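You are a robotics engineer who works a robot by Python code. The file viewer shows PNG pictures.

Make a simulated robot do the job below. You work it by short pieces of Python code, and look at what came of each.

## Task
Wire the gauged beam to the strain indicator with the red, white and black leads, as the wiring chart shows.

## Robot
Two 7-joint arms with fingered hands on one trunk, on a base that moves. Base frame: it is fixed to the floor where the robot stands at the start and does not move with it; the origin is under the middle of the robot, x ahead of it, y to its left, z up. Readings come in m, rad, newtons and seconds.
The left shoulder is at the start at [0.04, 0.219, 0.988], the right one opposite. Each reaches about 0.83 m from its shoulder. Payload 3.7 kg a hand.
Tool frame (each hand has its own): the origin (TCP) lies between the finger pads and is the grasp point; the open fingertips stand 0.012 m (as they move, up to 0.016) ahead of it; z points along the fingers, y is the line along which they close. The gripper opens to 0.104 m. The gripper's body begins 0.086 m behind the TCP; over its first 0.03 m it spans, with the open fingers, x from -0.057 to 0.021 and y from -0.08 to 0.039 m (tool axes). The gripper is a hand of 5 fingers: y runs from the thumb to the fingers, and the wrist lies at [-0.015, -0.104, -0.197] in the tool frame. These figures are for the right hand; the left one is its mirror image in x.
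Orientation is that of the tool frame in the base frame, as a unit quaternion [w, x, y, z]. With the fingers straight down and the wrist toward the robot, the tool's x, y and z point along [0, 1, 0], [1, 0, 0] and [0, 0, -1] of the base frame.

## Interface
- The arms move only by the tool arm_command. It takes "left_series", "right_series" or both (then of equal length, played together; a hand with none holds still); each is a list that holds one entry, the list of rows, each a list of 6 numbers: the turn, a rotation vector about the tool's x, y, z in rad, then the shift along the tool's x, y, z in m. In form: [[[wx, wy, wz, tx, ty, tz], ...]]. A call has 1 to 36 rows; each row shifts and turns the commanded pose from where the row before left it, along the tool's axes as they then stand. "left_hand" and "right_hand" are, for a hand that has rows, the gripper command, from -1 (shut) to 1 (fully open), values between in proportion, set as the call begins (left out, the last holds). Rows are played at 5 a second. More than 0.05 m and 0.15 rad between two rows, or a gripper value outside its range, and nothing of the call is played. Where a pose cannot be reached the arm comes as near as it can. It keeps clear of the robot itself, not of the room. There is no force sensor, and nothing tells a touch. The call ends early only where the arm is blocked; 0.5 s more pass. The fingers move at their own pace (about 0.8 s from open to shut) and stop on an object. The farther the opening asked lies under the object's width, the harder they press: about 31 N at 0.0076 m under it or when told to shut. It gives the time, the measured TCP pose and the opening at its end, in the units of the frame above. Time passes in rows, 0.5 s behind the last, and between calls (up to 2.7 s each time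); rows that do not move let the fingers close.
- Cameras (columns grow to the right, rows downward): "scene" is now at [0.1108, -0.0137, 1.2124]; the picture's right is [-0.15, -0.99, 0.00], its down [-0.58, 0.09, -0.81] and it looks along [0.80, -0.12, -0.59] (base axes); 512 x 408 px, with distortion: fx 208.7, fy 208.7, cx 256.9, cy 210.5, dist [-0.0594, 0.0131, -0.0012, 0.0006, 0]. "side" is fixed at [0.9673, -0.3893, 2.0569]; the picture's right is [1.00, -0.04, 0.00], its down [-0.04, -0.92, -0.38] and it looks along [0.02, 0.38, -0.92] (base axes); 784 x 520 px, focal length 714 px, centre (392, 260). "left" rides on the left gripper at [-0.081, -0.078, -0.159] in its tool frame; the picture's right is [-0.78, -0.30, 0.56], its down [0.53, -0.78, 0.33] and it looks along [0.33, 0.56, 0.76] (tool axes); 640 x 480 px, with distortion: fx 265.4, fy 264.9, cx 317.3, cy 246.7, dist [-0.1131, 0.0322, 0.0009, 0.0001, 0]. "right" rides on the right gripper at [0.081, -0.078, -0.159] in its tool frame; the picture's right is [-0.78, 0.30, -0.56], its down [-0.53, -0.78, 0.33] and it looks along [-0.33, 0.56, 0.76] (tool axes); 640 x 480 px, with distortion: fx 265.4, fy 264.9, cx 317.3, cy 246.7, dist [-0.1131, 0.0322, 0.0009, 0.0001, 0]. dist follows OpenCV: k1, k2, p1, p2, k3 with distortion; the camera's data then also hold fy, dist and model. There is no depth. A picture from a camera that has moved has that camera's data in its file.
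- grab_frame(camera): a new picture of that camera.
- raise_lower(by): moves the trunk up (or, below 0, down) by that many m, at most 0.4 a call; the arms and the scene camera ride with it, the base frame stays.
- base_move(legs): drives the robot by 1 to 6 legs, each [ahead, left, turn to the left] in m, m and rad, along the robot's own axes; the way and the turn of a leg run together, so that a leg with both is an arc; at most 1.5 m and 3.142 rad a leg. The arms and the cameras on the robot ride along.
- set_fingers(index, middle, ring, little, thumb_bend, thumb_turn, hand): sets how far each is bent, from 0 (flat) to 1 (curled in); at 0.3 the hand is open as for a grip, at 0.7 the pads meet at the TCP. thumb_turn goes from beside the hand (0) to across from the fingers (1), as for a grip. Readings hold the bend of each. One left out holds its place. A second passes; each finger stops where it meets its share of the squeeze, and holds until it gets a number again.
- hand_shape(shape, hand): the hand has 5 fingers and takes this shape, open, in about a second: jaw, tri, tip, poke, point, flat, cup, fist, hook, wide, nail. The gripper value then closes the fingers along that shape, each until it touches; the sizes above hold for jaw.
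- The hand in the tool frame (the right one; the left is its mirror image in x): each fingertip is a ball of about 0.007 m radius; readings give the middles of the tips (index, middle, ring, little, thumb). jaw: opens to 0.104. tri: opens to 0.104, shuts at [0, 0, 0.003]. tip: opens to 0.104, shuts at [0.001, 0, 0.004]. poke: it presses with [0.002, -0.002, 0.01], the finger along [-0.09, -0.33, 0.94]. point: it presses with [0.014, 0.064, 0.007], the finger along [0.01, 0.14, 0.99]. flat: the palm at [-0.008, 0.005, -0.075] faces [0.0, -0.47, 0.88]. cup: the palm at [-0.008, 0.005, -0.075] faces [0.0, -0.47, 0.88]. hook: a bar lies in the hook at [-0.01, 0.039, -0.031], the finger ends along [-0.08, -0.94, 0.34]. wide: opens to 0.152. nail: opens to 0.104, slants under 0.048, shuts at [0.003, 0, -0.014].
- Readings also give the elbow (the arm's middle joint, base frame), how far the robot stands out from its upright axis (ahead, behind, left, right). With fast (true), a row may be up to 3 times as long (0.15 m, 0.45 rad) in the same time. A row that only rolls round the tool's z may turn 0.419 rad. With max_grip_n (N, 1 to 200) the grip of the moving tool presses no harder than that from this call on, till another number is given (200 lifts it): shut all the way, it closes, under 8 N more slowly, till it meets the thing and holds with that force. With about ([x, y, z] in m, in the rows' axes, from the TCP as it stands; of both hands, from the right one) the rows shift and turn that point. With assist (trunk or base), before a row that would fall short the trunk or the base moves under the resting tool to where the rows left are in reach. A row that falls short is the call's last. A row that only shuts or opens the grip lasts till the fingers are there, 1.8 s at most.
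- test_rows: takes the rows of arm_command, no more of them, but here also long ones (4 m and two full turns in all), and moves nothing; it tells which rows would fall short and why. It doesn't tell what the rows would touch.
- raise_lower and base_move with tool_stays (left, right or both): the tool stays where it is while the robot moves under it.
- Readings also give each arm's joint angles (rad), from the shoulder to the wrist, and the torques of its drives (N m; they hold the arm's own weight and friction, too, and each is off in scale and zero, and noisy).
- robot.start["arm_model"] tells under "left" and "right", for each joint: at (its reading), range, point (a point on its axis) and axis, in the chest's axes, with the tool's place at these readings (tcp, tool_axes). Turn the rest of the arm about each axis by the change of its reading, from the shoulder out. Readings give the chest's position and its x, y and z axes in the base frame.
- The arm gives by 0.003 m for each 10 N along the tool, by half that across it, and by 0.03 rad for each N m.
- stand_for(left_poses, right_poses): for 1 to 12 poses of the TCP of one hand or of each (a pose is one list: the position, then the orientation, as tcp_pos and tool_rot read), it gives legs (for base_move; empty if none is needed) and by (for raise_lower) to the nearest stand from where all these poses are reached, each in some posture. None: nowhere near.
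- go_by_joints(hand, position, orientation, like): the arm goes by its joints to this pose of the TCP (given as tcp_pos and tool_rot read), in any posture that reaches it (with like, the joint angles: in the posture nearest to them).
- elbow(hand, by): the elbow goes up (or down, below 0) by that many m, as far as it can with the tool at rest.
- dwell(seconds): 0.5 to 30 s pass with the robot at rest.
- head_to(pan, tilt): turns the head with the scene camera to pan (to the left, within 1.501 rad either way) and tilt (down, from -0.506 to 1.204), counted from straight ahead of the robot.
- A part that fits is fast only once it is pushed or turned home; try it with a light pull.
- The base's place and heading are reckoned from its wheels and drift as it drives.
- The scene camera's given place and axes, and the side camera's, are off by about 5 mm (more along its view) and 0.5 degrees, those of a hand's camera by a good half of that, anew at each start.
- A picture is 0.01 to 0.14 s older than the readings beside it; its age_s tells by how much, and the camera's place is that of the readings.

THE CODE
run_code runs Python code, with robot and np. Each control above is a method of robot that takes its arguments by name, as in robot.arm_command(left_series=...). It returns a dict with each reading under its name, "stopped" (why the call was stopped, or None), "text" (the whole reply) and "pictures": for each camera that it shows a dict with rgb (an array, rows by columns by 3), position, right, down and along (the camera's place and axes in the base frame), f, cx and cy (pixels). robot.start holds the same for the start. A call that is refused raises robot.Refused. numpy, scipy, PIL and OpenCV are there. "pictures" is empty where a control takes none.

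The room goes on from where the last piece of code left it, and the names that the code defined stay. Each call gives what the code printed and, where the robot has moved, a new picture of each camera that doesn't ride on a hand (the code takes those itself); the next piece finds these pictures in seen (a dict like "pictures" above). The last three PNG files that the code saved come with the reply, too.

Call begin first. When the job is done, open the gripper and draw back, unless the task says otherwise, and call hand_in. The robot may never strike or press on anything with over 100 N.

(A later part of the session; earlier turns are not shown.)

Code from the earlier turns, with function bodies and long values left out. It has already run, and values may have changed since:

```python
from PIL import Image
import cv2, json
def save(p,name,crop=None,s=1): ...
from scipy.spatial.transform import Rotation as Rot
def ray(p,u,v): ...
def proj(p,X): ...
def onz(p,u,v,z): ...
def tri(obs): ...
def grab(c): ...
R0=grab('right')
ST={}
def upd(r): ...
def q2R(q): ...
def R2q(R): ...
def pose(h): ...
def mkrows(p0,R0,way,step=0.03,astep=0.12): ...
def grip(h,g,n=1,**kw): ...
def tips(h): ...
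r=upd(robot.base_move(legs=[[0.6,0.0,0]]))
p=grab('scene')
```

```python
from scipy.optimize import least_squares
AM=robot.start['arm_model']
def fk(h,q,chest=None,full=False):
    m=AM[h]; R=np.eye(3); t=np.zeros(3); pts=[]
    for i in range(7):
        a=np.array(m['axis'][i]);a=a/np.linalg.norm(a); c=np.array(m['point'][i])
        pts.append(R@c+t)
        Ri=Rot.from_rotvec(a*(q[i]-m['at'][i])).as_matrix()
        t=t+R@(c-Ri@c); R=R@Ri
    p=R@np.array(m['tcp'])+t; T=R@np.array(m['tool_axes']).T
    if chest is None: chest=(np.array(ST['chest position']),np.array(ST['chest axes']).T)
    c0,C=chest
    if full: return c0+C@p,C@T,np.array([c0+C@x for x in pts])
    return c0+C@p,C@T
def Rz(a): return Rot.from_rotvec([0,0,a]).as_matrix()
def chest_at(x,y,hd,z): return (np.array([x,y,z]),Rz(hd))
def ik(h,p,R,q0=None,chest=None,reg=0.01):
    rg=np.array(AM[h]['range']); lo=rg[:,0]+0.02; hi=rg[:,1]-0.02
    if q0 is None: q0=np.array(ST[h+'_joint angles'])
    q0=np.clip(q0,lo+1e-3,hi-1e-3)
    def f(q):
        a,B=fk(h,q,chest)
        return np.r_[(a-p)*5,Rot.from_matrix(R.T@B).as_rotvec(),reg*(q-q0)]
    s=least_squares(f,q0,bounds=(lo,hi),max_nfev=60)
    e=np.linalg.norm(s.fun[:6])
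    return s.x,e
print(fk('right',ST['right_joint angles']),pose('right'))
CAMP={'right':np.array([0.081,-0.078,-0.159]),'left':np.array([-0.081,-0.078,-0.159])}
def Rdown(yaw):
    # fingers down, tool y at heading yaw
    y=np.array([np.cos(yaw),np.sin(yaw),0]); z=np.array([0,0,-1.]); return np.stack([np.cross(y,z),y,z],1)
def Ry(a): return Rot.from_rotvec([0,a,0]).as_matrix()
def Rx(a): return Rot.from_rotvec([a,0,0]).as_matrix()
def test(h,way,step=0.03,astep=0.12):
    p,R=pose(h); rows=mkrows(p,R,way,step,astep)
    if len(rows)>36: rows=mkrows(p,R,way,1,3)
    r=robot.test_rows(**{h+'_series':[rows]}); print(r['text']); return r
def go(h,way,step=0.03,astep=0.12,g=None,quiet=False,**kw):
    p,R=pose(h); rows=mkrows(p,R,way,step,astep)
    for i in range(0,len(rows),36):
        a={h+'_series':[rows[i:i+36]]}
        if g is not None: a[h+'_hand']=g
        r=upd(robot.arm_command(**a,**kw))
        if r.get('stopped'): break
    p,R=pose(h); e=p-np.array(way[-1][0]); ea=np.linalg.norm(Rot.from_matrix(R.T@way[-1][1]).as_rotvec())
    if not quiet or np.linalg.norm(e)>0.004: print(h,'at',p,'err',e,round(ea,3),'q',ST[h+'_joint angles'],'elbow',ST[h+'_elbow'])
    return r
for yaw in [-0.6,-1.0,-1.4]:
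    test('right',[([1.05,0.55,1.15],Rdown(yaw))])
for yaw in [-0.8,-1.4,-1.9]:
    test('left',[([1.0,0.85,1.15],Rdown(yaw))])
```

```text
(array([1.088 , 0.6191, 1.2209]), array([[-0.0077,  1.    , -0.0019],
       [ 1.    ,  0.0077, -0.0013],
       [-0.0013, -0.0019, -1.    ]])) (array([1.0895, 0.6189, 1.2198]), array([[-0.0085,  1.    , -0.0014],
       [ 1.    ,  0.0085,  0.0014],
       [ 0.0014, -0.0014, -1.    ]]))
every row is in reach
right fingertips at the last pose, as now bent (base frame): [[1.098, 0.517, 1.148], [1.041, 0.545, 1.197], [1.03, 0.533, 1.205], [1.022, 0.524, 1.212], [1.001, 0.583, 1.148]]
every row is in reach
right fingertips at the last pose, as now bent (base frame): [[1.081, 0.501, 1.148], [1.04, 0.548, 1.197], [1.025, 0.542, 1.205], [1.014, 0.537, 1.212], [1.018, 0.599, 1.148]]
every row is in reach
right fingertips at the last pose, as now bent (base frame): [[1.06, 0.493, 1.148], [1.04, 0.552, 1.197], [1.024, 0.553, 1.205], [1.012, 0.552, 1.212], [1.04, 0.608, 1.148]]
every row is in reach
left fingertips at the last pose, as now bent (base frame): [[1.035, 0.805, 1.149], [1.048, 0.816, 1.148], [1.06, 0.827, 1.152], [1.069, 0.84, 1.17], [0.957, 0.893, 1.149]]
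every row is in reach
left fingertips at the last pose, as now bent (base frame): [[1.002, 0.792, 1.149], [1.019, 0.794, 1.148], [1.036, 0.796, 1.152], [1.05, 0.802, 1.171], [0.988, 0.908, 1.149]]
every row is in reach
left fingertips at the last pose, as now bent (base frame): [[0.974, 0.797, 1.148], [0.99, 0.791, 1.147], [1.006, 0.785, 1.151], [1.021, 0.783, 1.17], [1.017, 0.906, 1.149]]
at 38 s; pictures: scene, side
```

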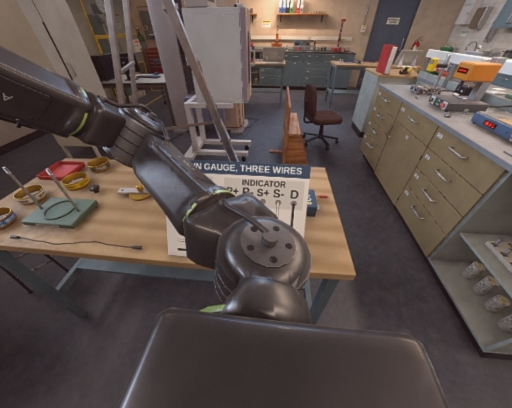

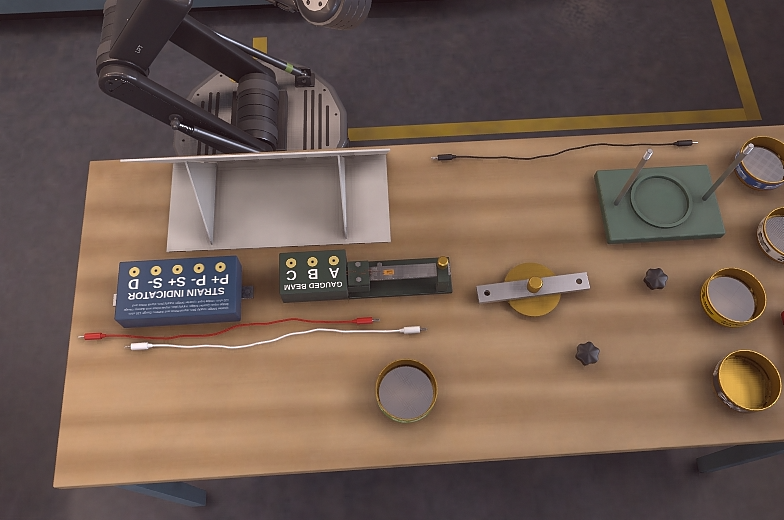

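```python
S1=seen['side']
for z in [0.15,0.25]:
    print(z,[onz(S1,u,v,z)[:2] for u,v in [(346,125),(185,115),(265,62)]])
    print('  startR',[onz(R0,u/1.5,v/1.5,z)[:2] for u,v in [(90,560),(150,590),(172,640),(20,565)]])
def Rpick(h,side,psi,th):
    # psi heading of the pin; side 'i' index side / 'l' little side
    a=np.array([np.cos(psi),np.sin(psi),0]); up=np.array([0,0,1.])
    z=np.sin(th)*a-np.cos(th)*up; s=np.cos(th)*a+np.sin(th)*up
    sg=(1 if side=='i' else -1)*(1 if h=='right' else -1)
    x=sg*s; return np.stack([x,np.cross(z,x),z],1)
def Rins(h,side,psi,th):
    # psi heading of the tool z
    a=np.array([np.cos(psi),np.sin(psi),0]); up=np.array([0,0,1.])
    z=np.cos(th)*a-np.sin(th)*up; s=-np.sin(th)*a-np.cos(th)*up
    sg=(1 if side=='i' else -1)*(1 if h=='right' else -1)
    x=sg*s; return np.stack([x,np.cross(z,x),z],1)
rng=np.random.default_rng(0)
def iks(h,p,R,chest=None,n=5):
    rg=np.array(AM[h]['range']); out=[]
    for k in range(n):
        q0=np.array(AM[h]['at']) if k==0 else rg[:,0]+(rg[:,1]-rg[:,0])*rng.uniform(0.2,0.8,7)
        q,e=ik(h,np.array(p),R,q0,chest,reg=0.003)
        if e<0.01: out.append((round(float(np.min(np.minimum(q-rg[:,0],rg[:,1]-q))),2),q.round(2).tolist(),fk(h,q,chest,True)[2][3].round(2).tolist()))
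    return out
d=np.radians
ch=chest_at(0.15,0,0,1.1)
for name,p,R in [('pick near i',[0.53,-0.02,0.835],Rpick('right','i',np.pi,d(32))),('pick far l',[0.93,0,0.835],Rpick('right','l',0,d(45))),
   ('ins A i0',[0.88,0.1,0.9],Rins('right','i',0,d(32))),('ins D i0',[0.53,0.1,0.9],Rins('right','i',0,d(32))),('ins A l60',[0.88,0.1,0.9],Rins('right','l',d(60),d(45))),('ins D l90',[0.53,0.1,0.9],Rins('right','l',d(90),d(45)))]:
    print(name)
    for o in iks('right',p,R,ch,4): print('    ',o)
```

```text
0.15 [array([0.8729, 0.87  ]), array([0.3651, 0.9274]), array([0.6118, 1.1229])]
  startR [array([0.2571, 0.0388]), array([ 0.2447, -0.081 ]), array([ 0.1809, -0.1663]), array([0.2204, 0.1211])]
0.25 [array([0.8778, 0.804 ]), array([0.3967, 0.8584]), array([0.6304, 1.0436])]
  startR [array([0.2683, 0.0246]), array([ 0.2571, -0.0837]), array([ 0.1994, -0.1609]), array([0.2352, 0.0991])]
pick near i
     (0.02, [1.92, 0.21, -2.55, 1.47, 0.13, 0.94, 1.84], [0.49, -0.27, 1.19])
pick far l
ins A i0
     (0.18, [1.7, -0.13, -2.38, 0.78, -2.51, -0.04, -2.69], [0.5, -0.16, 1.13])
     (0.16, [1.05, -0.24, -0.44, 0.78, 0.6, -0.72, -1.56], [0.46, -0.14, 0.96])
     (0.09, [1.7, -0.12, -2.36, 0.78, -2.77, -0.04, -2.45], [0.5, -0.17, 1.13])
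     (0.32, [1.19, -0.08, -0.96, 0.78, 0.92, -0.56, -1.28], [0.49, -0.18, 0.99])
ins D i0
     (0.24, [0.3, -0.04, -0.95, 2.27, -0.09, -1.39, -0.91], [0.29, -0.19, 0.8])
ins A l60
     (0.17, [1.28, -0.1, -1.16, 0.74, -2.69, 0.84, -1.35], [0.49, -0.17, 1.02])
     (0.22, [1.16, -0.18, -0.79, 0.74, 0.19, -0.89, 1.59], [0.48, -0.15, 0.99])
     (0.13, [1.09, -0.27, -0.5, 0.74, -0.01, -0.9, 1.43], [0.47, -0.12, 0.98])
     (0.3, [1.59, -0.1, -1.98, 0.74, -2.13, 0.61, -0.98], [0.5, -0.17, 1.1])
ins D l90
     (0.09, [0.86, 0.38, -1.18, 2.25, -2.77, 1.34, -1.32], [0.42, -0.32, 0.91])
     (0.26, [0.5, 0.15, -0.84, 2.25, 0.26, -1.48, 1.38], [0.35, -0.25, 0.83])
     (0.08, [0.12, -0.32, -0.52, 2.25, 0.03, -1.58, 0.75], [0.24, -0.11, 0.81])
at 38 s; pictures: none, as the robot has not moved
```

```python
for (x,y,hd,z) in [(1.25,0.8,-0.4,1.1),(1.3,0.8,-0.8,1.1),(1.35,0.8,-0.8,1.17),(1.45,0.8,-1.2,1.1)]:
    ch=chest_at(x,y,hd,z); print(x,y,hd,z)
    for p in ([1.583,0.355,0.835],[1.583,0.355,0.95]):
        q,e=ik('right',np.array(p),Rpick('right','i',0,d(30)),None,ch); print('   ',q.round(2),round(e,3),fk('right',q,ch,True)[2][3])
upd(robot.head_to(pan=0,tilt=0.7))
```

```text
1.25 0.8 -0.4 1.1
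    [ 0.86  1.01 -1.12  2.19 -2.77  1.69 -0.79] 0.0 [1.2333 0.2882 0.9863]
    [ 1.1   1.   -0.98  2.26 -2.5   1.91 -0.91] 0.0 [1.2566 0.2788 1.0275]
1.3 0.8 -0.8 1.1
    [ 0.93  0.6  -1.18  2.03 -2.84  1.64 -1.04] 0.0 [1.2065 0.3448 0.9449]
    [ 1.17  0.58 -1.06  2.09 -2.59  1.85 -1.1 ] 0.0 [1.2355 0.3243 1.0027]
1.35 0.8 -0.8 1.17
    [ 1.25  0.76 -1.82  2.08 -2.84  1.4  -0.58] 0.001 [1.2339 0.3127 1.0887]
    [ 0.96  0.74 -1.1   2.24 -2.73  1.73 -1.05] 0.0 [1.2188 0.3312 1.0368]
1.45 0.8 -1.2 1.1
    [ 0.87  0.59 -1.18  2.15 -2.8   1.48 -1.28] 0.0 [1.1879 0.4259 0.9303]
    [ 1.13  0.54 -1.05  2.21 -2.5   1.71 -1.29] 0.0 [1.2138 0.3896 0.9912]
at 40 s; pictures: scene, side
```

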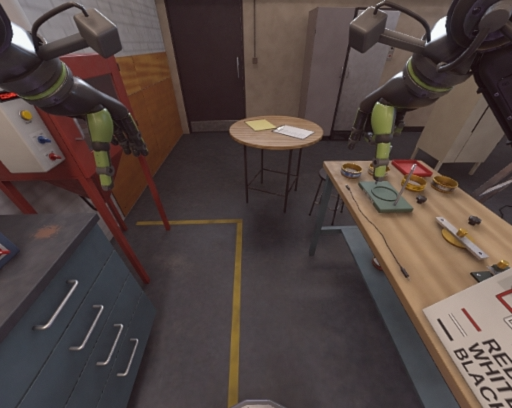

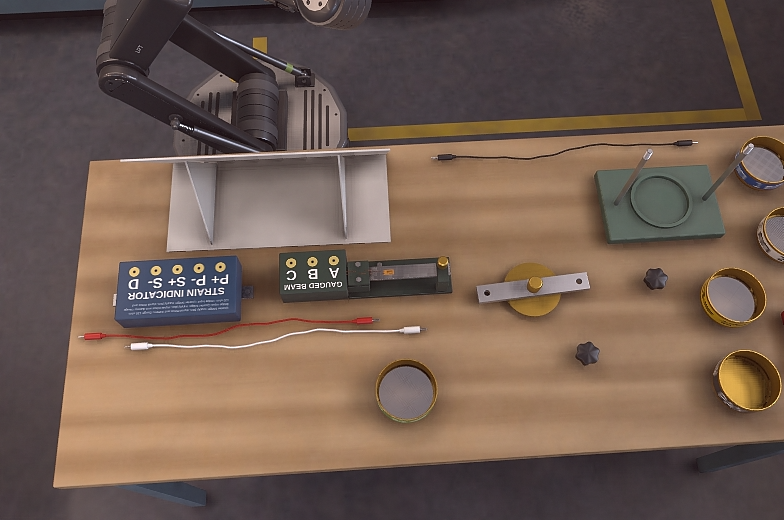

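```python
for (x,y,hd,z) in [(0.95,0.8,-1.3,1.1),(1.0,0.8,-1.5,1.1),(1.1,0.8,-1.5,1.1),(1.1,0.8,-1.5,1.17),(1.0,0.8,-1.2,1.17)]:
    ch=chest_at(x,y,hd,z); print(x,y,hd,z)
    for p in ([1.106,0.341,0.835],[1.106,0.341,0.95]):
        q,e=ik('left',np.array(p),Rpick('left','i',np.pi,d(30)),None,ch); print('   ',q.round(2),round(e,3),fk('left',q,ch,True)[2][3])
```

```text
0.95 0.8 -1.3 1.1
    [ 0.88  0.65 -1.02  1.88  0.94 -1.    0.95] 0.0 [1.4001 0.6682 0.9418]
    [ 1.09  0.63 -0.92  1.94  1.11 -1.24  1.01] 0.0 [1.4043 0.6354 0.9902]
1.0 0.8 -1.5 1.1
    [ 0.8   0.8  -0.99  2.07  0.77 -1.04  1.23] 0.0 [1.449  0.6182 0.9459]
    [ 1.05  0.78 -0.89  2.13  1.01 -1.29  1.26] 0.0 [1.4484 0.5819 0.994 ]
1.1 0.8 -1.5 1.1
    [ 0.86  0.51 -1.11  2.01  0.57 -1.2   1.4 ] 0.0 [1.4753 0.5637 0.9224]
    [ 1.12  0.48 -1.01  2.07  0.82 -1.42  1.44] 0.0 [1.47   0.5214 0.9843]
1.1 0.8 -1.5 1.17
    [ 0.72  0.5  -1.14  1.9   0.44 -1.05  1.36] 0.0 [1.4703 0.59   0.9613]
    [ 0.96  0.5  -1.07  2.05  0.67 -1.29  1.42] 0.0 [1.4749 0.5465 1.0147]
1.0 0.8 -1.2 1.17
    [ 0.82  0.4  -1.15  1.7   0.77 -0.9   0.94] 0.0 [1.3999 0.674  0.9724]
    [ 1.01  0.41 -1.07  1.84  0.91 -1.14  1.04] 0.0 [1.4146 0.6427 1.0217]
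at 40 s; pictures: none, as the robot has not moved
```

```python
def drive_to(x,y,hd,**kw):
    x0,y0,h0=ST['robot x, y, heading']
    dv=Rz(-h0)[:2,:2]@np.array([x-x0,y-y0]); legs=[]
    if np.linalg.norm(dv)>0.003: legs.append([float(dv[0]),float(dv[1]),0])
    if abs(hd-h0)>0.01: legs.append([0,0,float(hd-h0)])
    r=upd(robot.base_move(legs=legs,**kw)); print('base',ST['robot x, y, heading']); return r
drive_to(1.0,0.8,-1.45)
upd(robot.hand_shape(shape='tip',hand='left'))
upd(robot.head_to(pan=-0.3,tilt=0.85))
p=grab('scene'); save(p,'a.png',s=2.5)
save(grab('right'),'r.png',s=1.5);L1=grab('left');save(L1,'l.png',s=1.5)
```

```text
base [1.0083, 0.797, -1.424]
at 48 s; pictures: scene, side, a.png, r.png, l.png
```

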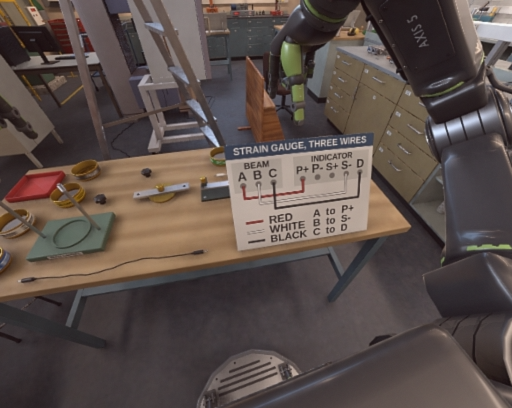

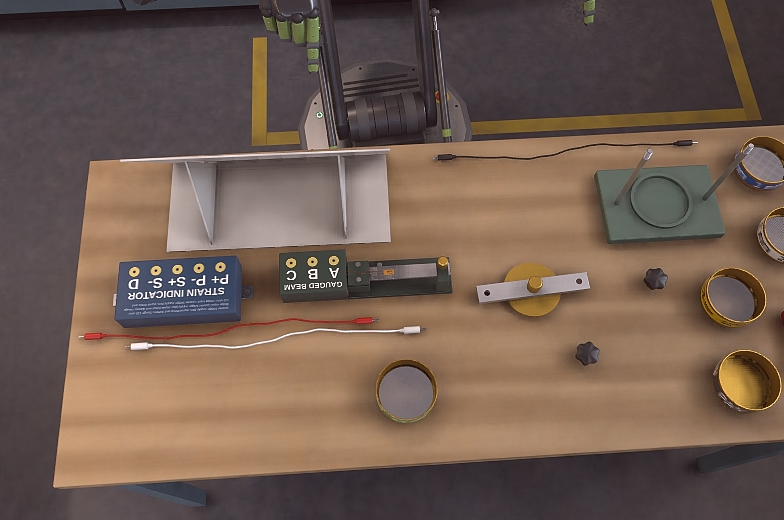

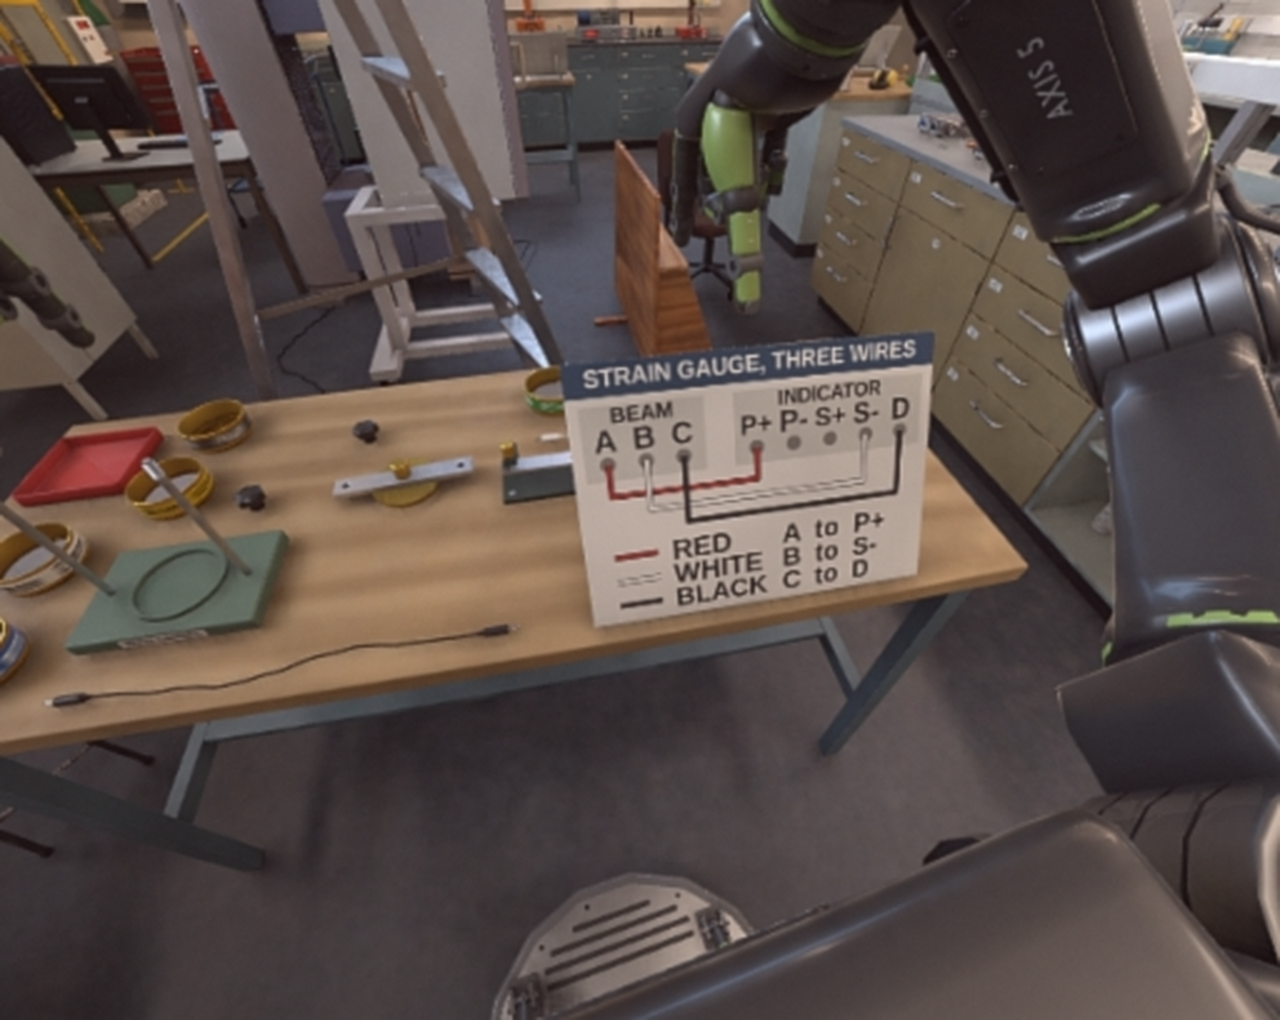

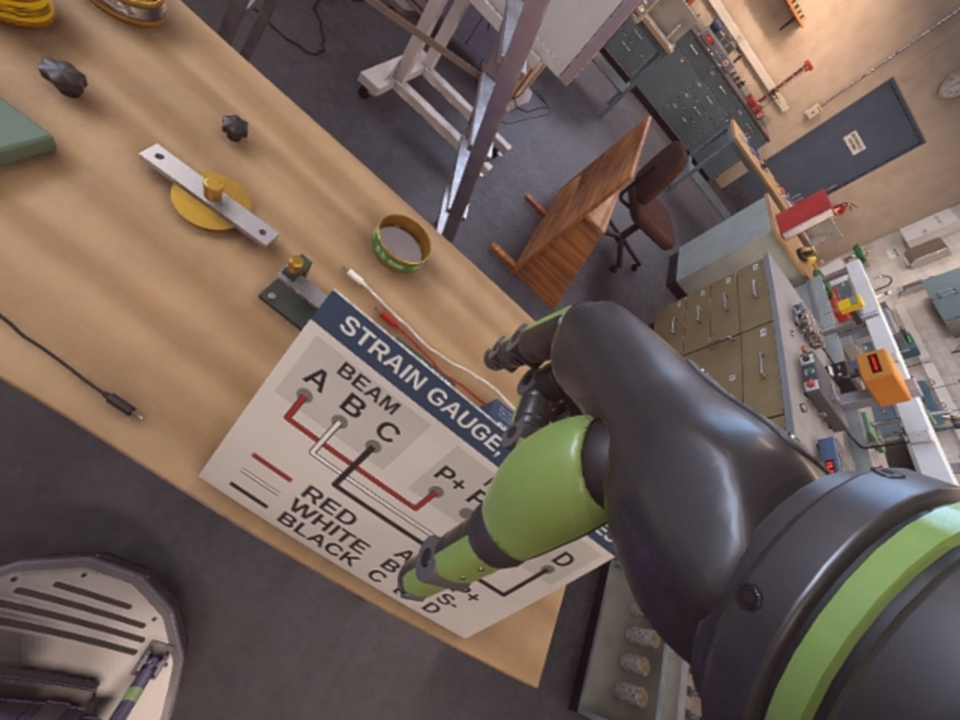

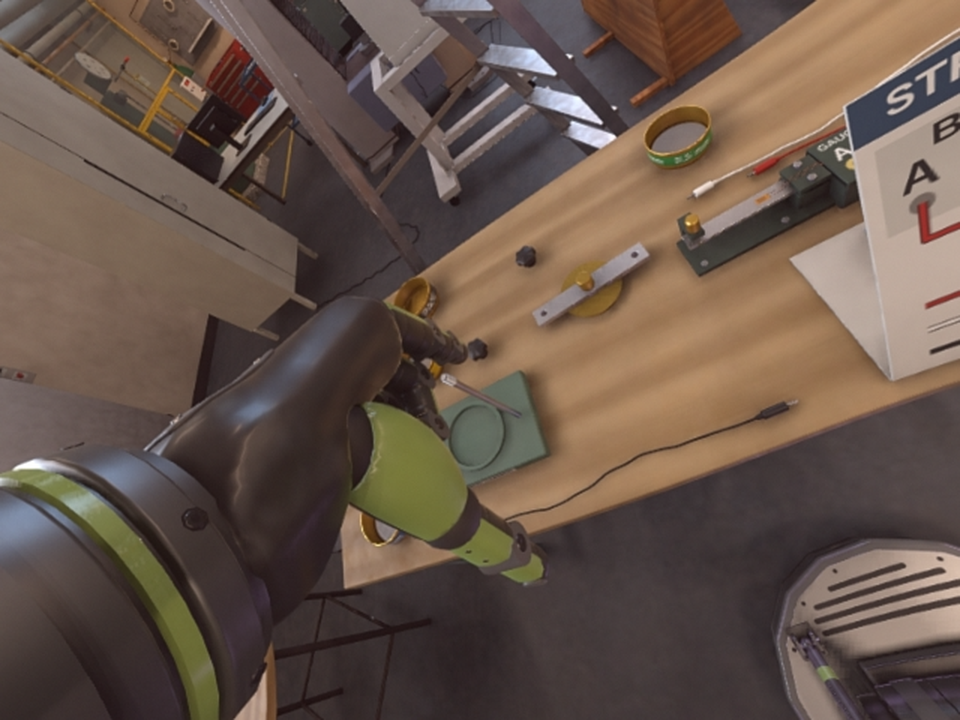

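```python
R1=None
print(onz(L1,775/1.5,410/1.5,0.833))
Rp=Rpick('left','i',np.pi,d(30))
go('left',[([1.13,0.345,0.98],Rp)],g=-0.3)
La=grab('left')
go('left',[([1.12,0.345,0.90],Rp)])
Lb=grab('left')
save(La,'a.png',s=1.5);save(Lb,'b.png',s=1.5)
print(ST['chest position'])
```

```text
[1.1136 0.3476 0.833 ]
left at [1.1294 0.3484 0.9795] err [-0.0006  0.0034 -0.0005] 0.005 q [1.094, 0.81, -1.077, 2.122, 0.983, -1.133, 1.272] elbow [1.4753, 0.6111, 1.072]
left at [1.1208 0.342  0.8989] err [ 0.0008 -0.003  -0.0011] 0.008 q [0.925, 0.775, -1.145, 2.042, 0.798, -0.979, 1.244] elbow [1.4631, 0.6242, 1.0299]
[1.0084, 0.793, 1.1665]
at 52 s; pictures: scene, side, a.png, b.png
```

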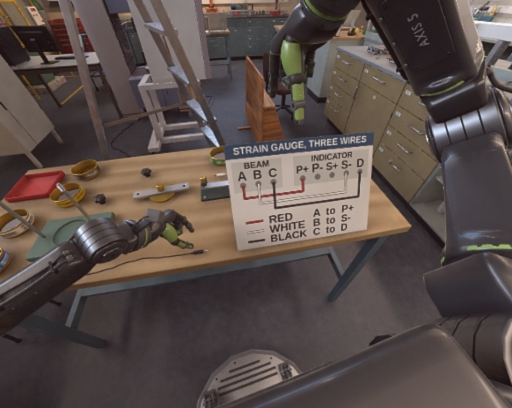

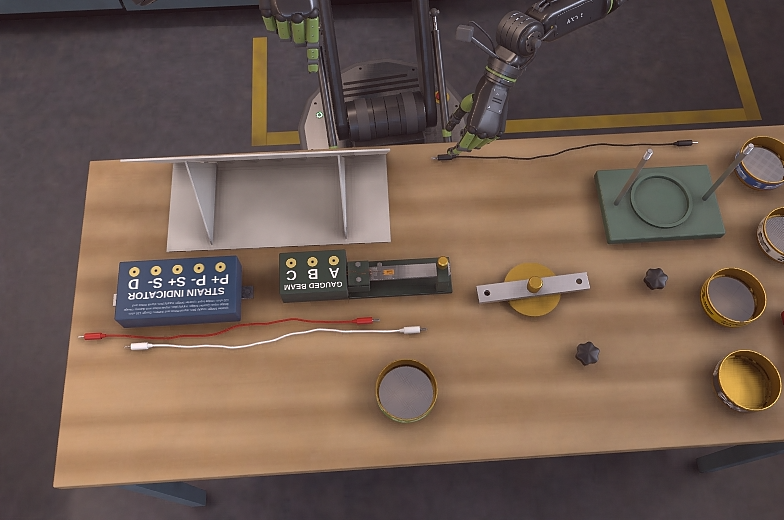

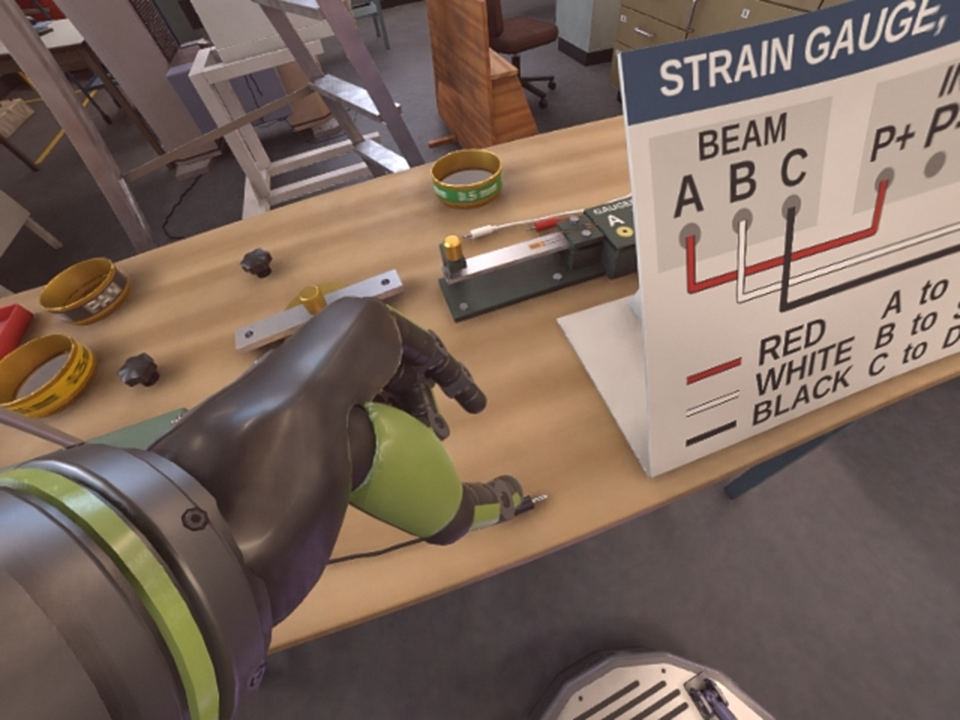

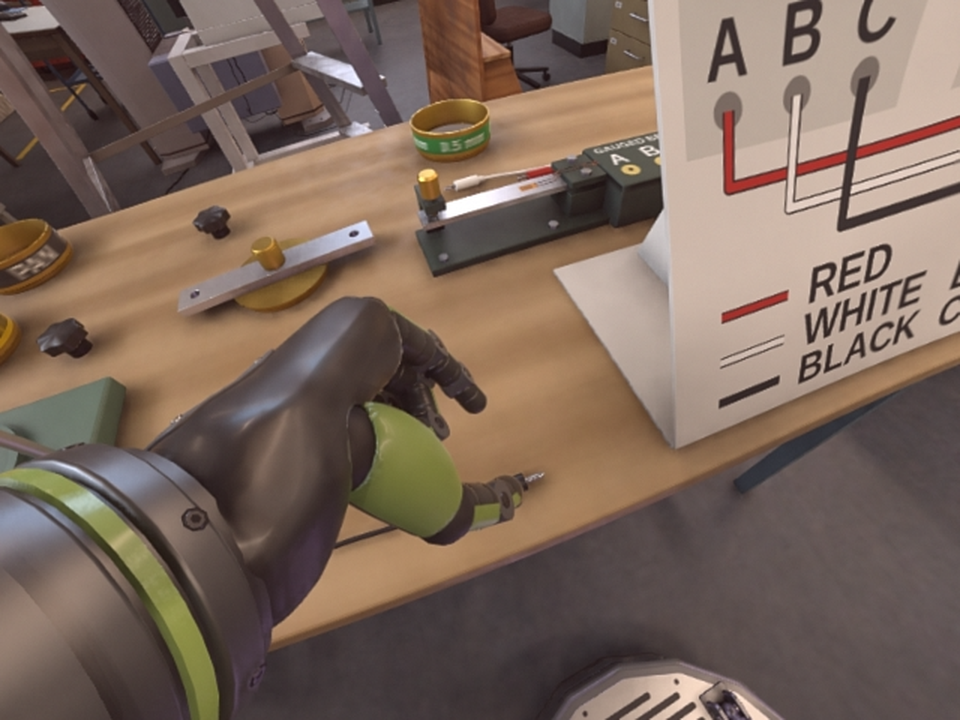

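```python
def settle(t=0.5):
    return upd(robot.dwell(seconds=t))
def zoom(p,c,name=None,w=40,s=10,marks=None):
    u,v=int(round(c[0])),int(round(c[1]))
    im=Image.fromarray(np.asarray(p['rgb']).astype(np.uint8)).crop((u-w,v-w,u+w,v+w)).resize((2*w*s,2*w*s),Image.BICUBIC)
    from PIL import ImageDraw
    dr=ImageDraw.Draw(im)
    st=10 if w<=60 else 20
    for k in range((u-w)//st*st+st,u+w,st):
        X=(k-(u-w)+0.5)*s; dr.line([(X,0),(X,8)],fill=(255,255,0)); dr.text((X-8,10),str(k),fill=(255,255,0))
    for k in range((v-w)//st*st+st,v+w,st):
        Y=(k-(v-w)+0.5)*s; dr.line([(0,Y),(8,Y)],fill=(255,255,0)); dr.text((10,Y-5),str(k),fill=(255,255,0))
    if marks is not None:
        for m in np.atleast_2d(marks):
            X=(m[0]-(u-w)+0.5)*s;Y=(m[1]-(v-w)+0.5)*s
            dr.ellipse([X-2,Y-2,X+2,Y+2],fill=(0,255,255))
    if name: im.save(name)
    return im
def mosaic(ims,name):
    W=sum(i.width for i in ims);H=max(i.height for i in ims);M=Image.new('RGB',(W,H));x=0
    for i in ims: M.paste(i,(x,0));x+=i.width
    M.save(name)
settle(); print(pose('left')[0],ST['chest position'])
go('left',[([1.19,0.345,0.88],Rp)]); settle(); print(pose('left')[0],ST['chest position'])
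Lc=grab('left')
go('left',[([1.14,0.27,0.88],Rp)]); settle(); print(pose('left')[0],ST['chest position'])
Ld=grab('left')
X=np.array([1.11,0.347,0.833])
print(proj(Lc,X),proj(Ld,X))
mosaic([zoom(Lc,proj(Lc,X),w=50,s=7),zoom(Ld,proj(Ld,X),w=50,s=7)],'a.png')
save(Ld,'b.png',s=1.5)
```

```text
[1.121  0.3421 0.8994] [1.0083, 0.7931, 1.1666]
left at [1.1883 0.3462 0.8818] err [-0.0017  0.0012  0.0018] 0.006 q [0.883, 0.956, -1.145, 2.004, 0.925, -0.805, 1.091] elbow [1.5012, 0.6702, 1.0516]
[1.1878 0.3464 0.8822] [1.009, 0.7923, 1.1673]
left at [1.1403 0.2695 0.8783] err [ 0.0003 -0.0005 -0.0017] 0.002 q [0.981, 0.677, -1.161, 1.714, 0.942, -0.857, 1.025] elbow [1.4431, 0.5942, 1.0292]
[1.1403 0.2696 0.8781] [1.0089, 0.7926, 1.1683]
[406.6597 290.6108] [395.6935 396.6926]
at 57 s; pictures: scene, side, a.png, b.png
```

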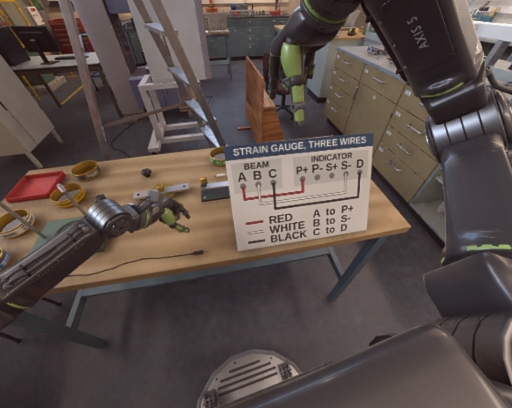

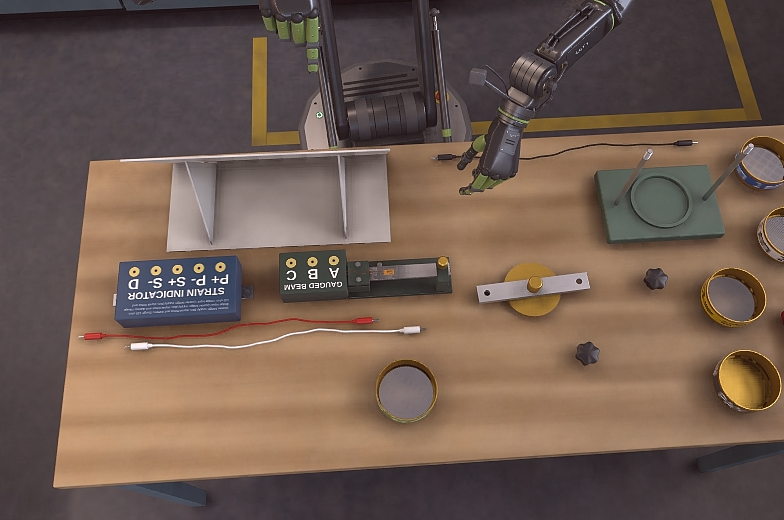

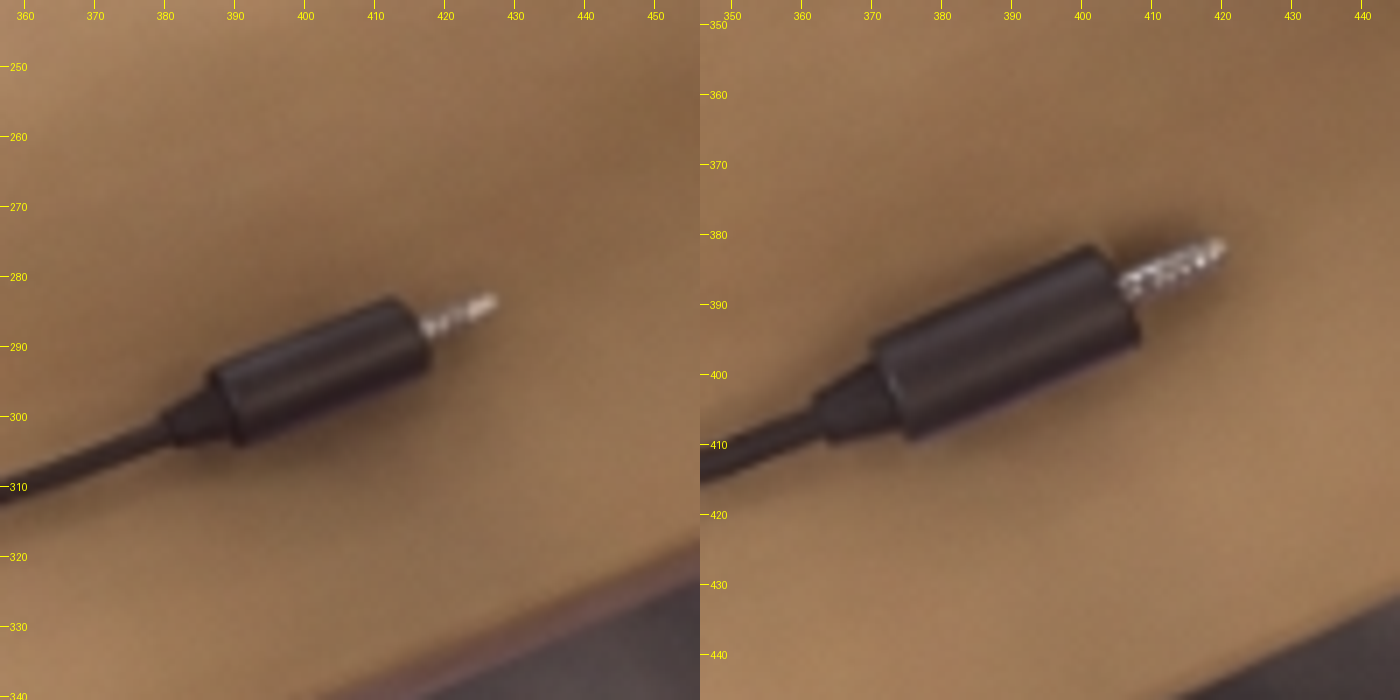

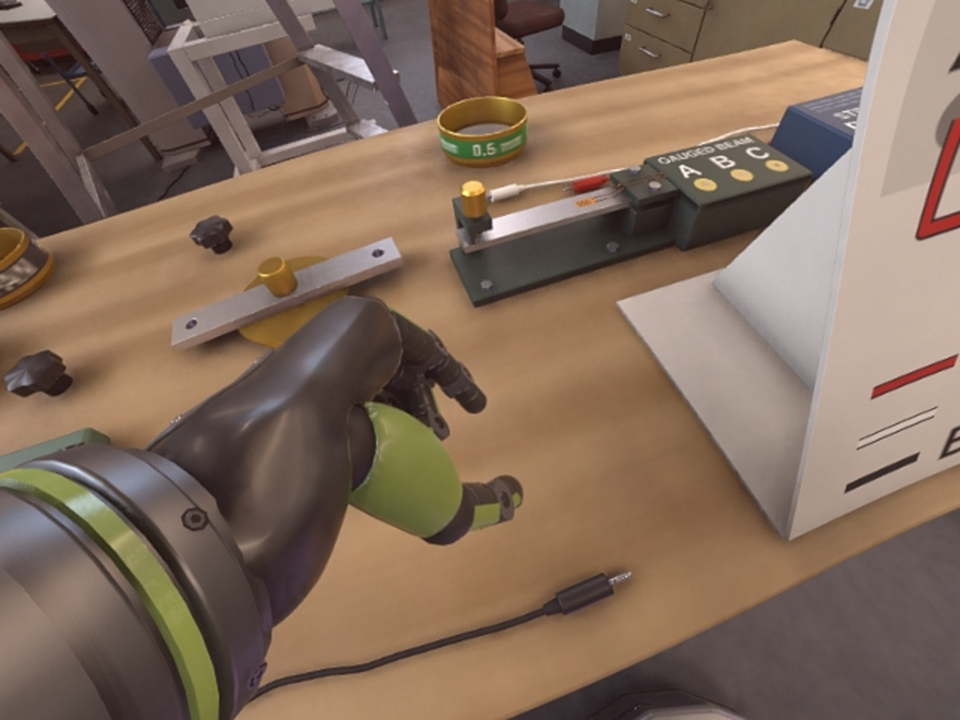

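```python
tip,e=tri([(Lc,427.5,283.3),(Ld,420.5,381.5)]);print('tip',tip,e)
fr,e=tri([(Lc,415.3,288.2),(Ld,405,388.7)]);print('front',fr,e)
bk,e=tri([(Lc,388.6,299),(Ld,372.6,402.6)]);print('back',bk,e)
sr,e=tri([(Lc,380,301.8),(Ld,362.5,406.7)]);print('relief',sr,e)
print(tri([(Lc,427.5,283.3),(Ld,420.5,381.5),(Lb,543/1.5,475/1.5),(La,547/1.5,496/1.5),(L1,798/1.5,402/1.5)]))
print(np.linalg.norm(onz(Ld,370,395.3,bk[2])-onz(Ld,375.2,409.8,bk[2])), np.linalg.norm(bk-Ld['position']))
o,w1=ray(Ld,370,395.3);o,w2=ray(Ld,375.2,409.8);print(np.linalg.norm(w1-w2)*np.linalg.norm(bk-o))
print('chart corner',tri([(Ld,789/1.5,541/1.5),(Lb,677/1.5,449/1.5),(La,651/1.5,477/1.5),(L1,892/1.5,381/1.5)]))
print('chart base corner',tri([(Ld,616/1.5,302/1.5),(Lb,553/1.5,270/1.5),(La,556/1.5,319/1.5),(L1,790/1.5,258/1.5)]))
p,R=pose('left')
print((Ld['position']-p)@R, np.stack([Ld['right'],Ld['down'],Ld['along']])@R)
```

```text
tip [1.0848 0.3437 0.8237] [0.0005, 0.0005]
front [1.0987 0.3445 0.8248] [0.0007, 0.0007]
back [1.1264 0.3453 0.8235] [0.0005, 0.0005]
relief [1.135  0.3455 0.8242] [0.0003, 0.0003]
(array([1.0853, 0.3446, 0.8241]), [0.0009, 0.0011, 0.0008, 0.0011, 0.002])
0.010796825997793498 0.23483145503527994
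0.010795077324984565
chart corner (array([0.997 , 0.3595, 0.8249]), [0.0004, 0.0004, 0.001, 0.0009])
chart base corner (array([0.9996, 0.1666, 0.82  ]), [0.0004, 0.0007, 0.0003, 0.0008])
[-0.0814 -0.0781 -0.1596] [[-0.7761 -0.2962  0.5567]
 [ 0.5346 -0.7773  0.3316]
 [ 0.3346  0.5551  0.7615]]
at 57 s; pictures: none, as the robot has not moved
```

```python
def tipsW(h):
    p,R=pose(h); return p+tips(h)@R.T
def ballmarks(p,X,r=0.007,n=24):
    d_=X-np.array(p['position']); d_/=np.linalg.norm(d_); a=np.cross(d_,[0,0,1.]);a/=np.linalg.norm(a);b=np.cross(d_,a)
    return proj(p,np.array([X+r*(np.cos(t)*a+np.sin(t)*b) for t in np.linspace(0,2*np.pi,n,endpoint=False)]))
T=tipsW('left'); print(tips('left'),ST['left_grip_width'])
zoom(Ld,proj(Ld,(T[0]+T[4])/2),'a.png',w=60,s=8,marks=np.vstack([ballmarks(Ld,T[0]),ballmarks(Ld,T[4]),ballmarks(Ld,T[1])]))
```

```text
[[ 0.0001  0.0252  0.0035]
 [ 0.0097 -0.0038 -0.0473]
 [ 0.026  -0.0071 -0.0548]
 [ 0.0357 -0.0072 -0.0619]
 [ 0.0005 -0.0258  0.0028]] 0.0358
at 57 s; pictures: a.png
```

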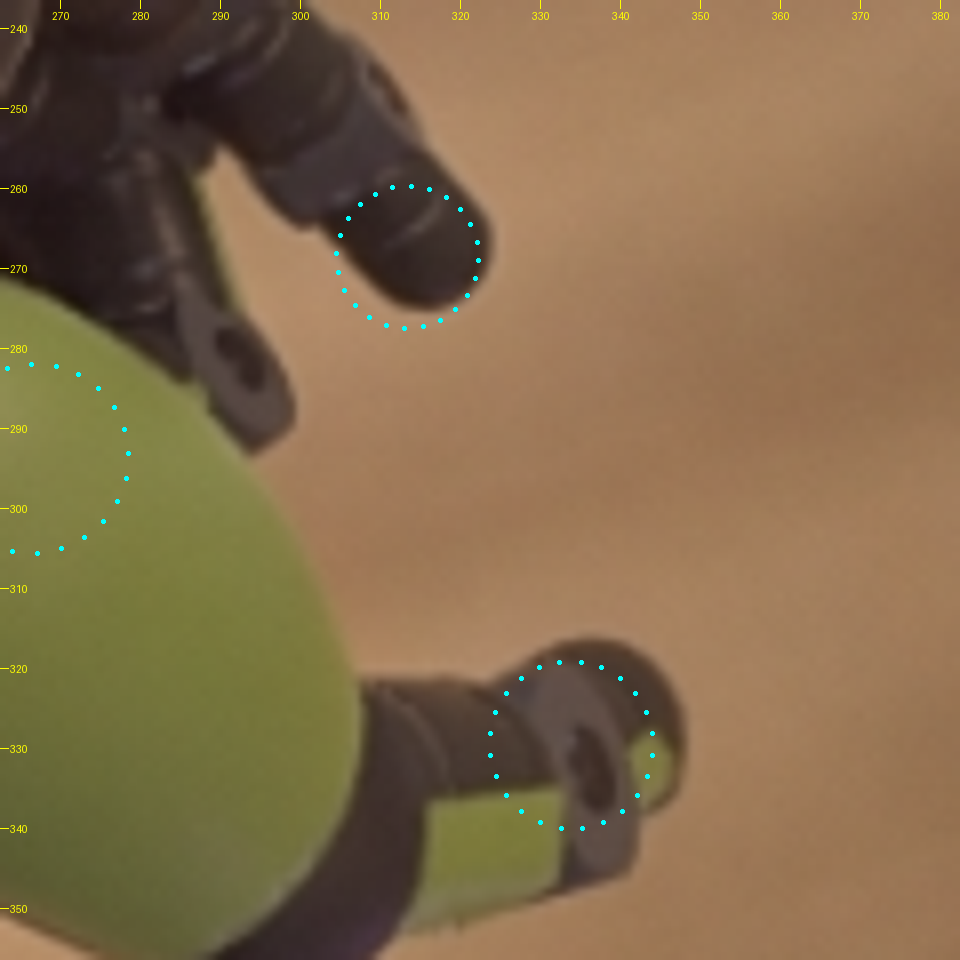

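```python
CAL={'left':[], 'right':[]}
def snap(h):
    p=grab(h); p['tcp'],p['R']=pose(h); return p
def RV(v): return Rot.from_rotvec(v).as_matrix()
c=np.array([1.14,0.33,0.95])
views=[(c,Rp),(c+[0,0,0.0],RV([0,0,-0.45])@Rp),(c+[0.0,-0.03,0.0],RV([0,0,0.35])@Rp),(c+[-0.02,-0.03,0.0],RV([0,0.4,0])@Rp),(c+[0,-0.03,0.0],RV([0,-0.45,0])@Rp),(c+[0,0,0.02],RV([-0.4,0,0])@Rp),(c+[0,0.02,-0.03],RV([0.3,0,0])@Rp),(c+[0.03,0,-0.05],Rp)]
for p,R in views:
    q,e=ik('left',p,R); print(q.round(2),round(e,3),p+R@CAMP['left'],fk('left',q,None,True)[2][3])
```

```text
[ 1.03  0.81 -1.1   2.03  0.96 -1.03  1.19] 0.0 [1.1494 0.408  1.1282] [1.4757 0.6158 1.0581]
[ 1.04  0.75 -1.02  1.77  1.48 -1.03  0.42] 0.0 [1.1823 0.3962 1.1282] [1.463  0.6017 1.0535]
[ 1.    0.67 -1.07  2.04  0.64 -1.29  1.58] 0.0 [1.122  0.3765 1.1282] [1.4453 0.5924 1.0358]
[ 0.88  0.79 -1.02  1.84  1.23 -0.64  1.02] 0.0 [1.198  0.378  1.1105] [1.47   0.6315 1.0272]
[ 1.26  0.56 -1.27  1.9   0.81 -1.43  1.14] 0.0 [1.0709 0.378  1.1145] [1.4216 0.5441 1.0901]
[ 0.75  0.86 -0.95  2.21  0.45 -0.85  1.25] 0.0 [1.1494 0.4712 1.1038] [1.4809 0.6618 1.0165]
[ 1.08  0.75 -1.14  1.89  1.22 -1.17  1.14] 0.0 [1.1494 0.3719 1.1133] [1.4642 0.5987 1.0611]
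[ 0.93  0.88 -1.13  1.97  0.94 -0.88  1.1 ] 0.0 [1.1794 0.408  1.0782] [1.4874 0.643  1.0468]
at 57 s; pictures: none, as the robot has not moved
```

```python
for p,R in views:
    go('left',[(p,R)],step=0.04,astep=0.14,quiet=True); settle(); CAL['left'].append(snap('left'))
def handmask(h):
    m=np.full((480,640),255,np.uint8)
    poly=np.array([(0,290),(95,285),(225,188),(275,195),(335,255),(375,330),(375,400),(300,385),(200,480),(0,480)],np.int32)
    if h=='right': poly[:,0]=639-poly[:,0]
    cv2.fillPoly(m,[poly],0); return m
def und(p,uv):
    K=np.array([[p['f'],0,p['cx']],[0,p['fy'],p['cy']],[0,0,1.]])
    xy=cv2.undistortPointsIter(np.array(uv,float).reshape(-1,1,2),K,np.array(p['dist'],float),None,None,(3,100,1e-9))[:,0]
    w=np.c_[xy,np.ones(len(xy))]; return w/np.linalg.norm(w,axis=1,keepdims=True)
def camR(p):
    M=np.stack([p['right'],p['down'],p['along']],1); U,_,Vt=np.linalg.svd(M); return U@Vt
def feats(p,h):
    g=cv2.cvtColor(np.asarray(p['rgb']).astype(np.uint8),cv2.COLOR_RGB2GRAY)
    s=cv2.SIFT_create(3000,contrastThreshold=0.02,enable_precise_upscale=True)
    k,de=s.detectAndCompute(g,handmask(h)); return np.array([x.pt for x in k]),de
def calib(pics,h,maxd=3.0):
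    F=[feats(p,h) for p in pics]; bf=cv2.BFMatcher(); M=[]
    for i in range(len(pics)):
        for j in range(i+1,len(pics)):
            ms=[a for a,b in bf.knnMatch(F[i][1],F[j][1],k=2) if a.distance<0.7*b.distance]
            if len(ms)<5: continue
            M.append((i,j,und(pics[i],F[i][0][[a.queryIdx for a in ms]]),und(pics[j],F[j][0][[a.trainIdx for a in ms]])))
    n=len(pics)
    def res(x,M,split=False):
        Rs=[camR(p)@RV(x[3:6])@RV(x[6+6*k+3:12+6*k]) for k,p in enumerate(pics)]; os_=[np.array(p['position'])+camR(p)@x[:3]+x[6+6*k:9+6*k] for k,p in enumerate(pics)]
        out=[]
        for i,j,a,b in M:
            A=a@Rs[i].T;B=b@Rs[j].T;t=os_[j]-os_[i]
            e=np.cross(A,B)@t/np.sqrt(np.sum(np.cross(A,t)**2,1)+np.sum(np.cross(B,t)**2,1))
            out.append(e*265)
        if split: return out
        pr=x[6:].reshape(-1,6)/np.array([.0003]*3+[.0007]*3)
        return np.r_[np.concatenate(out)/0.4,pr.ravel(),x[:3]/0.004,x[3:6]/0.007]
    x=np.zeros(6+6*n)
    for thr in (5,1.5,0.8):
        rr=res(x,M,True); M2=[(i,j,a[abs(e)<thr],b[abs(e)<thr]) for (i,j,a,b),e in zip(M,rr)]
        s=least_squares(res,x,args=(M2,),x_scale=0.001); x=s.x
        rr=np.concatenate(res(x,M2,True)); print(len(rr),'rms',rr.std().round(3),x[:6])
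    print('sd',np.sqrt(np.diag(np.linalg.inv(s.jac.T@s.jac)))[:6]); print(x[6:].reshape(-1,6)*1000)
    return x[:6]
HE={'left':calib(CAL['left']+[La,Lb,Lc,Ld,L1],'left'),'right':np.zeros(6)}
def fix(p,h):
    q=dict(p); C=camR(p); q['position']=np.array(p['position'])+C@HE[h][:3]; C=C@RV(HE[h][3:]); q['right'],q['down'],q['along']=C.T; return q
Lf=fix(CAL['left'][-1],'left');T=tipsW('left')
zoom(Lf,proj(Lf,(T[0]+T[4])/2),'a.png',w=60,s=8,marks=np.vstack([ballmarks(Lf,T[0]),ballmarks(Lf,T[4])]))
```

```text
left at [1.144  0.3298 0.9709] err [ 0.004  -0.0002  0.0009] 0.003 q [0.944, 0.93, -1.171, 2.217, 0.4, -0.787, 1.435] elbow [1.4952, 0.6528, 1.0534]
8675 rms 0.703 [-0.0007  0.     -0.0037 -0.0026 -0.0021 -0.0016]
8272 rms 0.36 [-0.0007 -0.0002 -0.0042 -0.0028 -0.003  -0.0017]
7787 rms 0.25 [-0.0008  0.0001 -0.004  -0.0025 -0.0033 -0.0011]
sd [0.0004 0.0004 0.0005 0.0007 0.0008 0.0008]
[[-0.3335 -0.074  -0.0192 -0.0995  1.1227  0.1367]
 [ 0.399   0.4671  0.7185  1.7594 -1.0508 -1.1463]
 [-0.6685  0.8406  0.4244  1.357   0.7621 -0.8056]
 [-0.1677 -0.5701 -0.432  -0.9047 -0.4884  0.1728]
 [ 0.2054  0.8385 -0.514  -0.8891 -0.3163 -1.2072]
 [-0.7581  0.0496  0.4598 -0.6681  0.1584  0.3462]
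 [ 0.4811 -0.3872 -0.4242  0.3013  0.6318  0.3359]
 [-0.3165 -0.4646  0.1971 -0.0491 -0.5343  1.5697]
 [-0.0884 -0.9597 -0.4869 -1.0438 -0.7447  0.4388]
 [ 0.1247  0.526   0.4841 -0.2748  1.1307  0.8271]
 [ 0.8128 -0.189   0.0421  0.4838 -0.1922 -0.9537]
 [ 0.2565 -0.0407 -0.4826  0.6192  0.2626 -0.3101]
 [ 0.0533 -0.0366  0.033  -0.617  -0.7751  0.5848]]
at 73 s; pictures: scene, side, a.png
```

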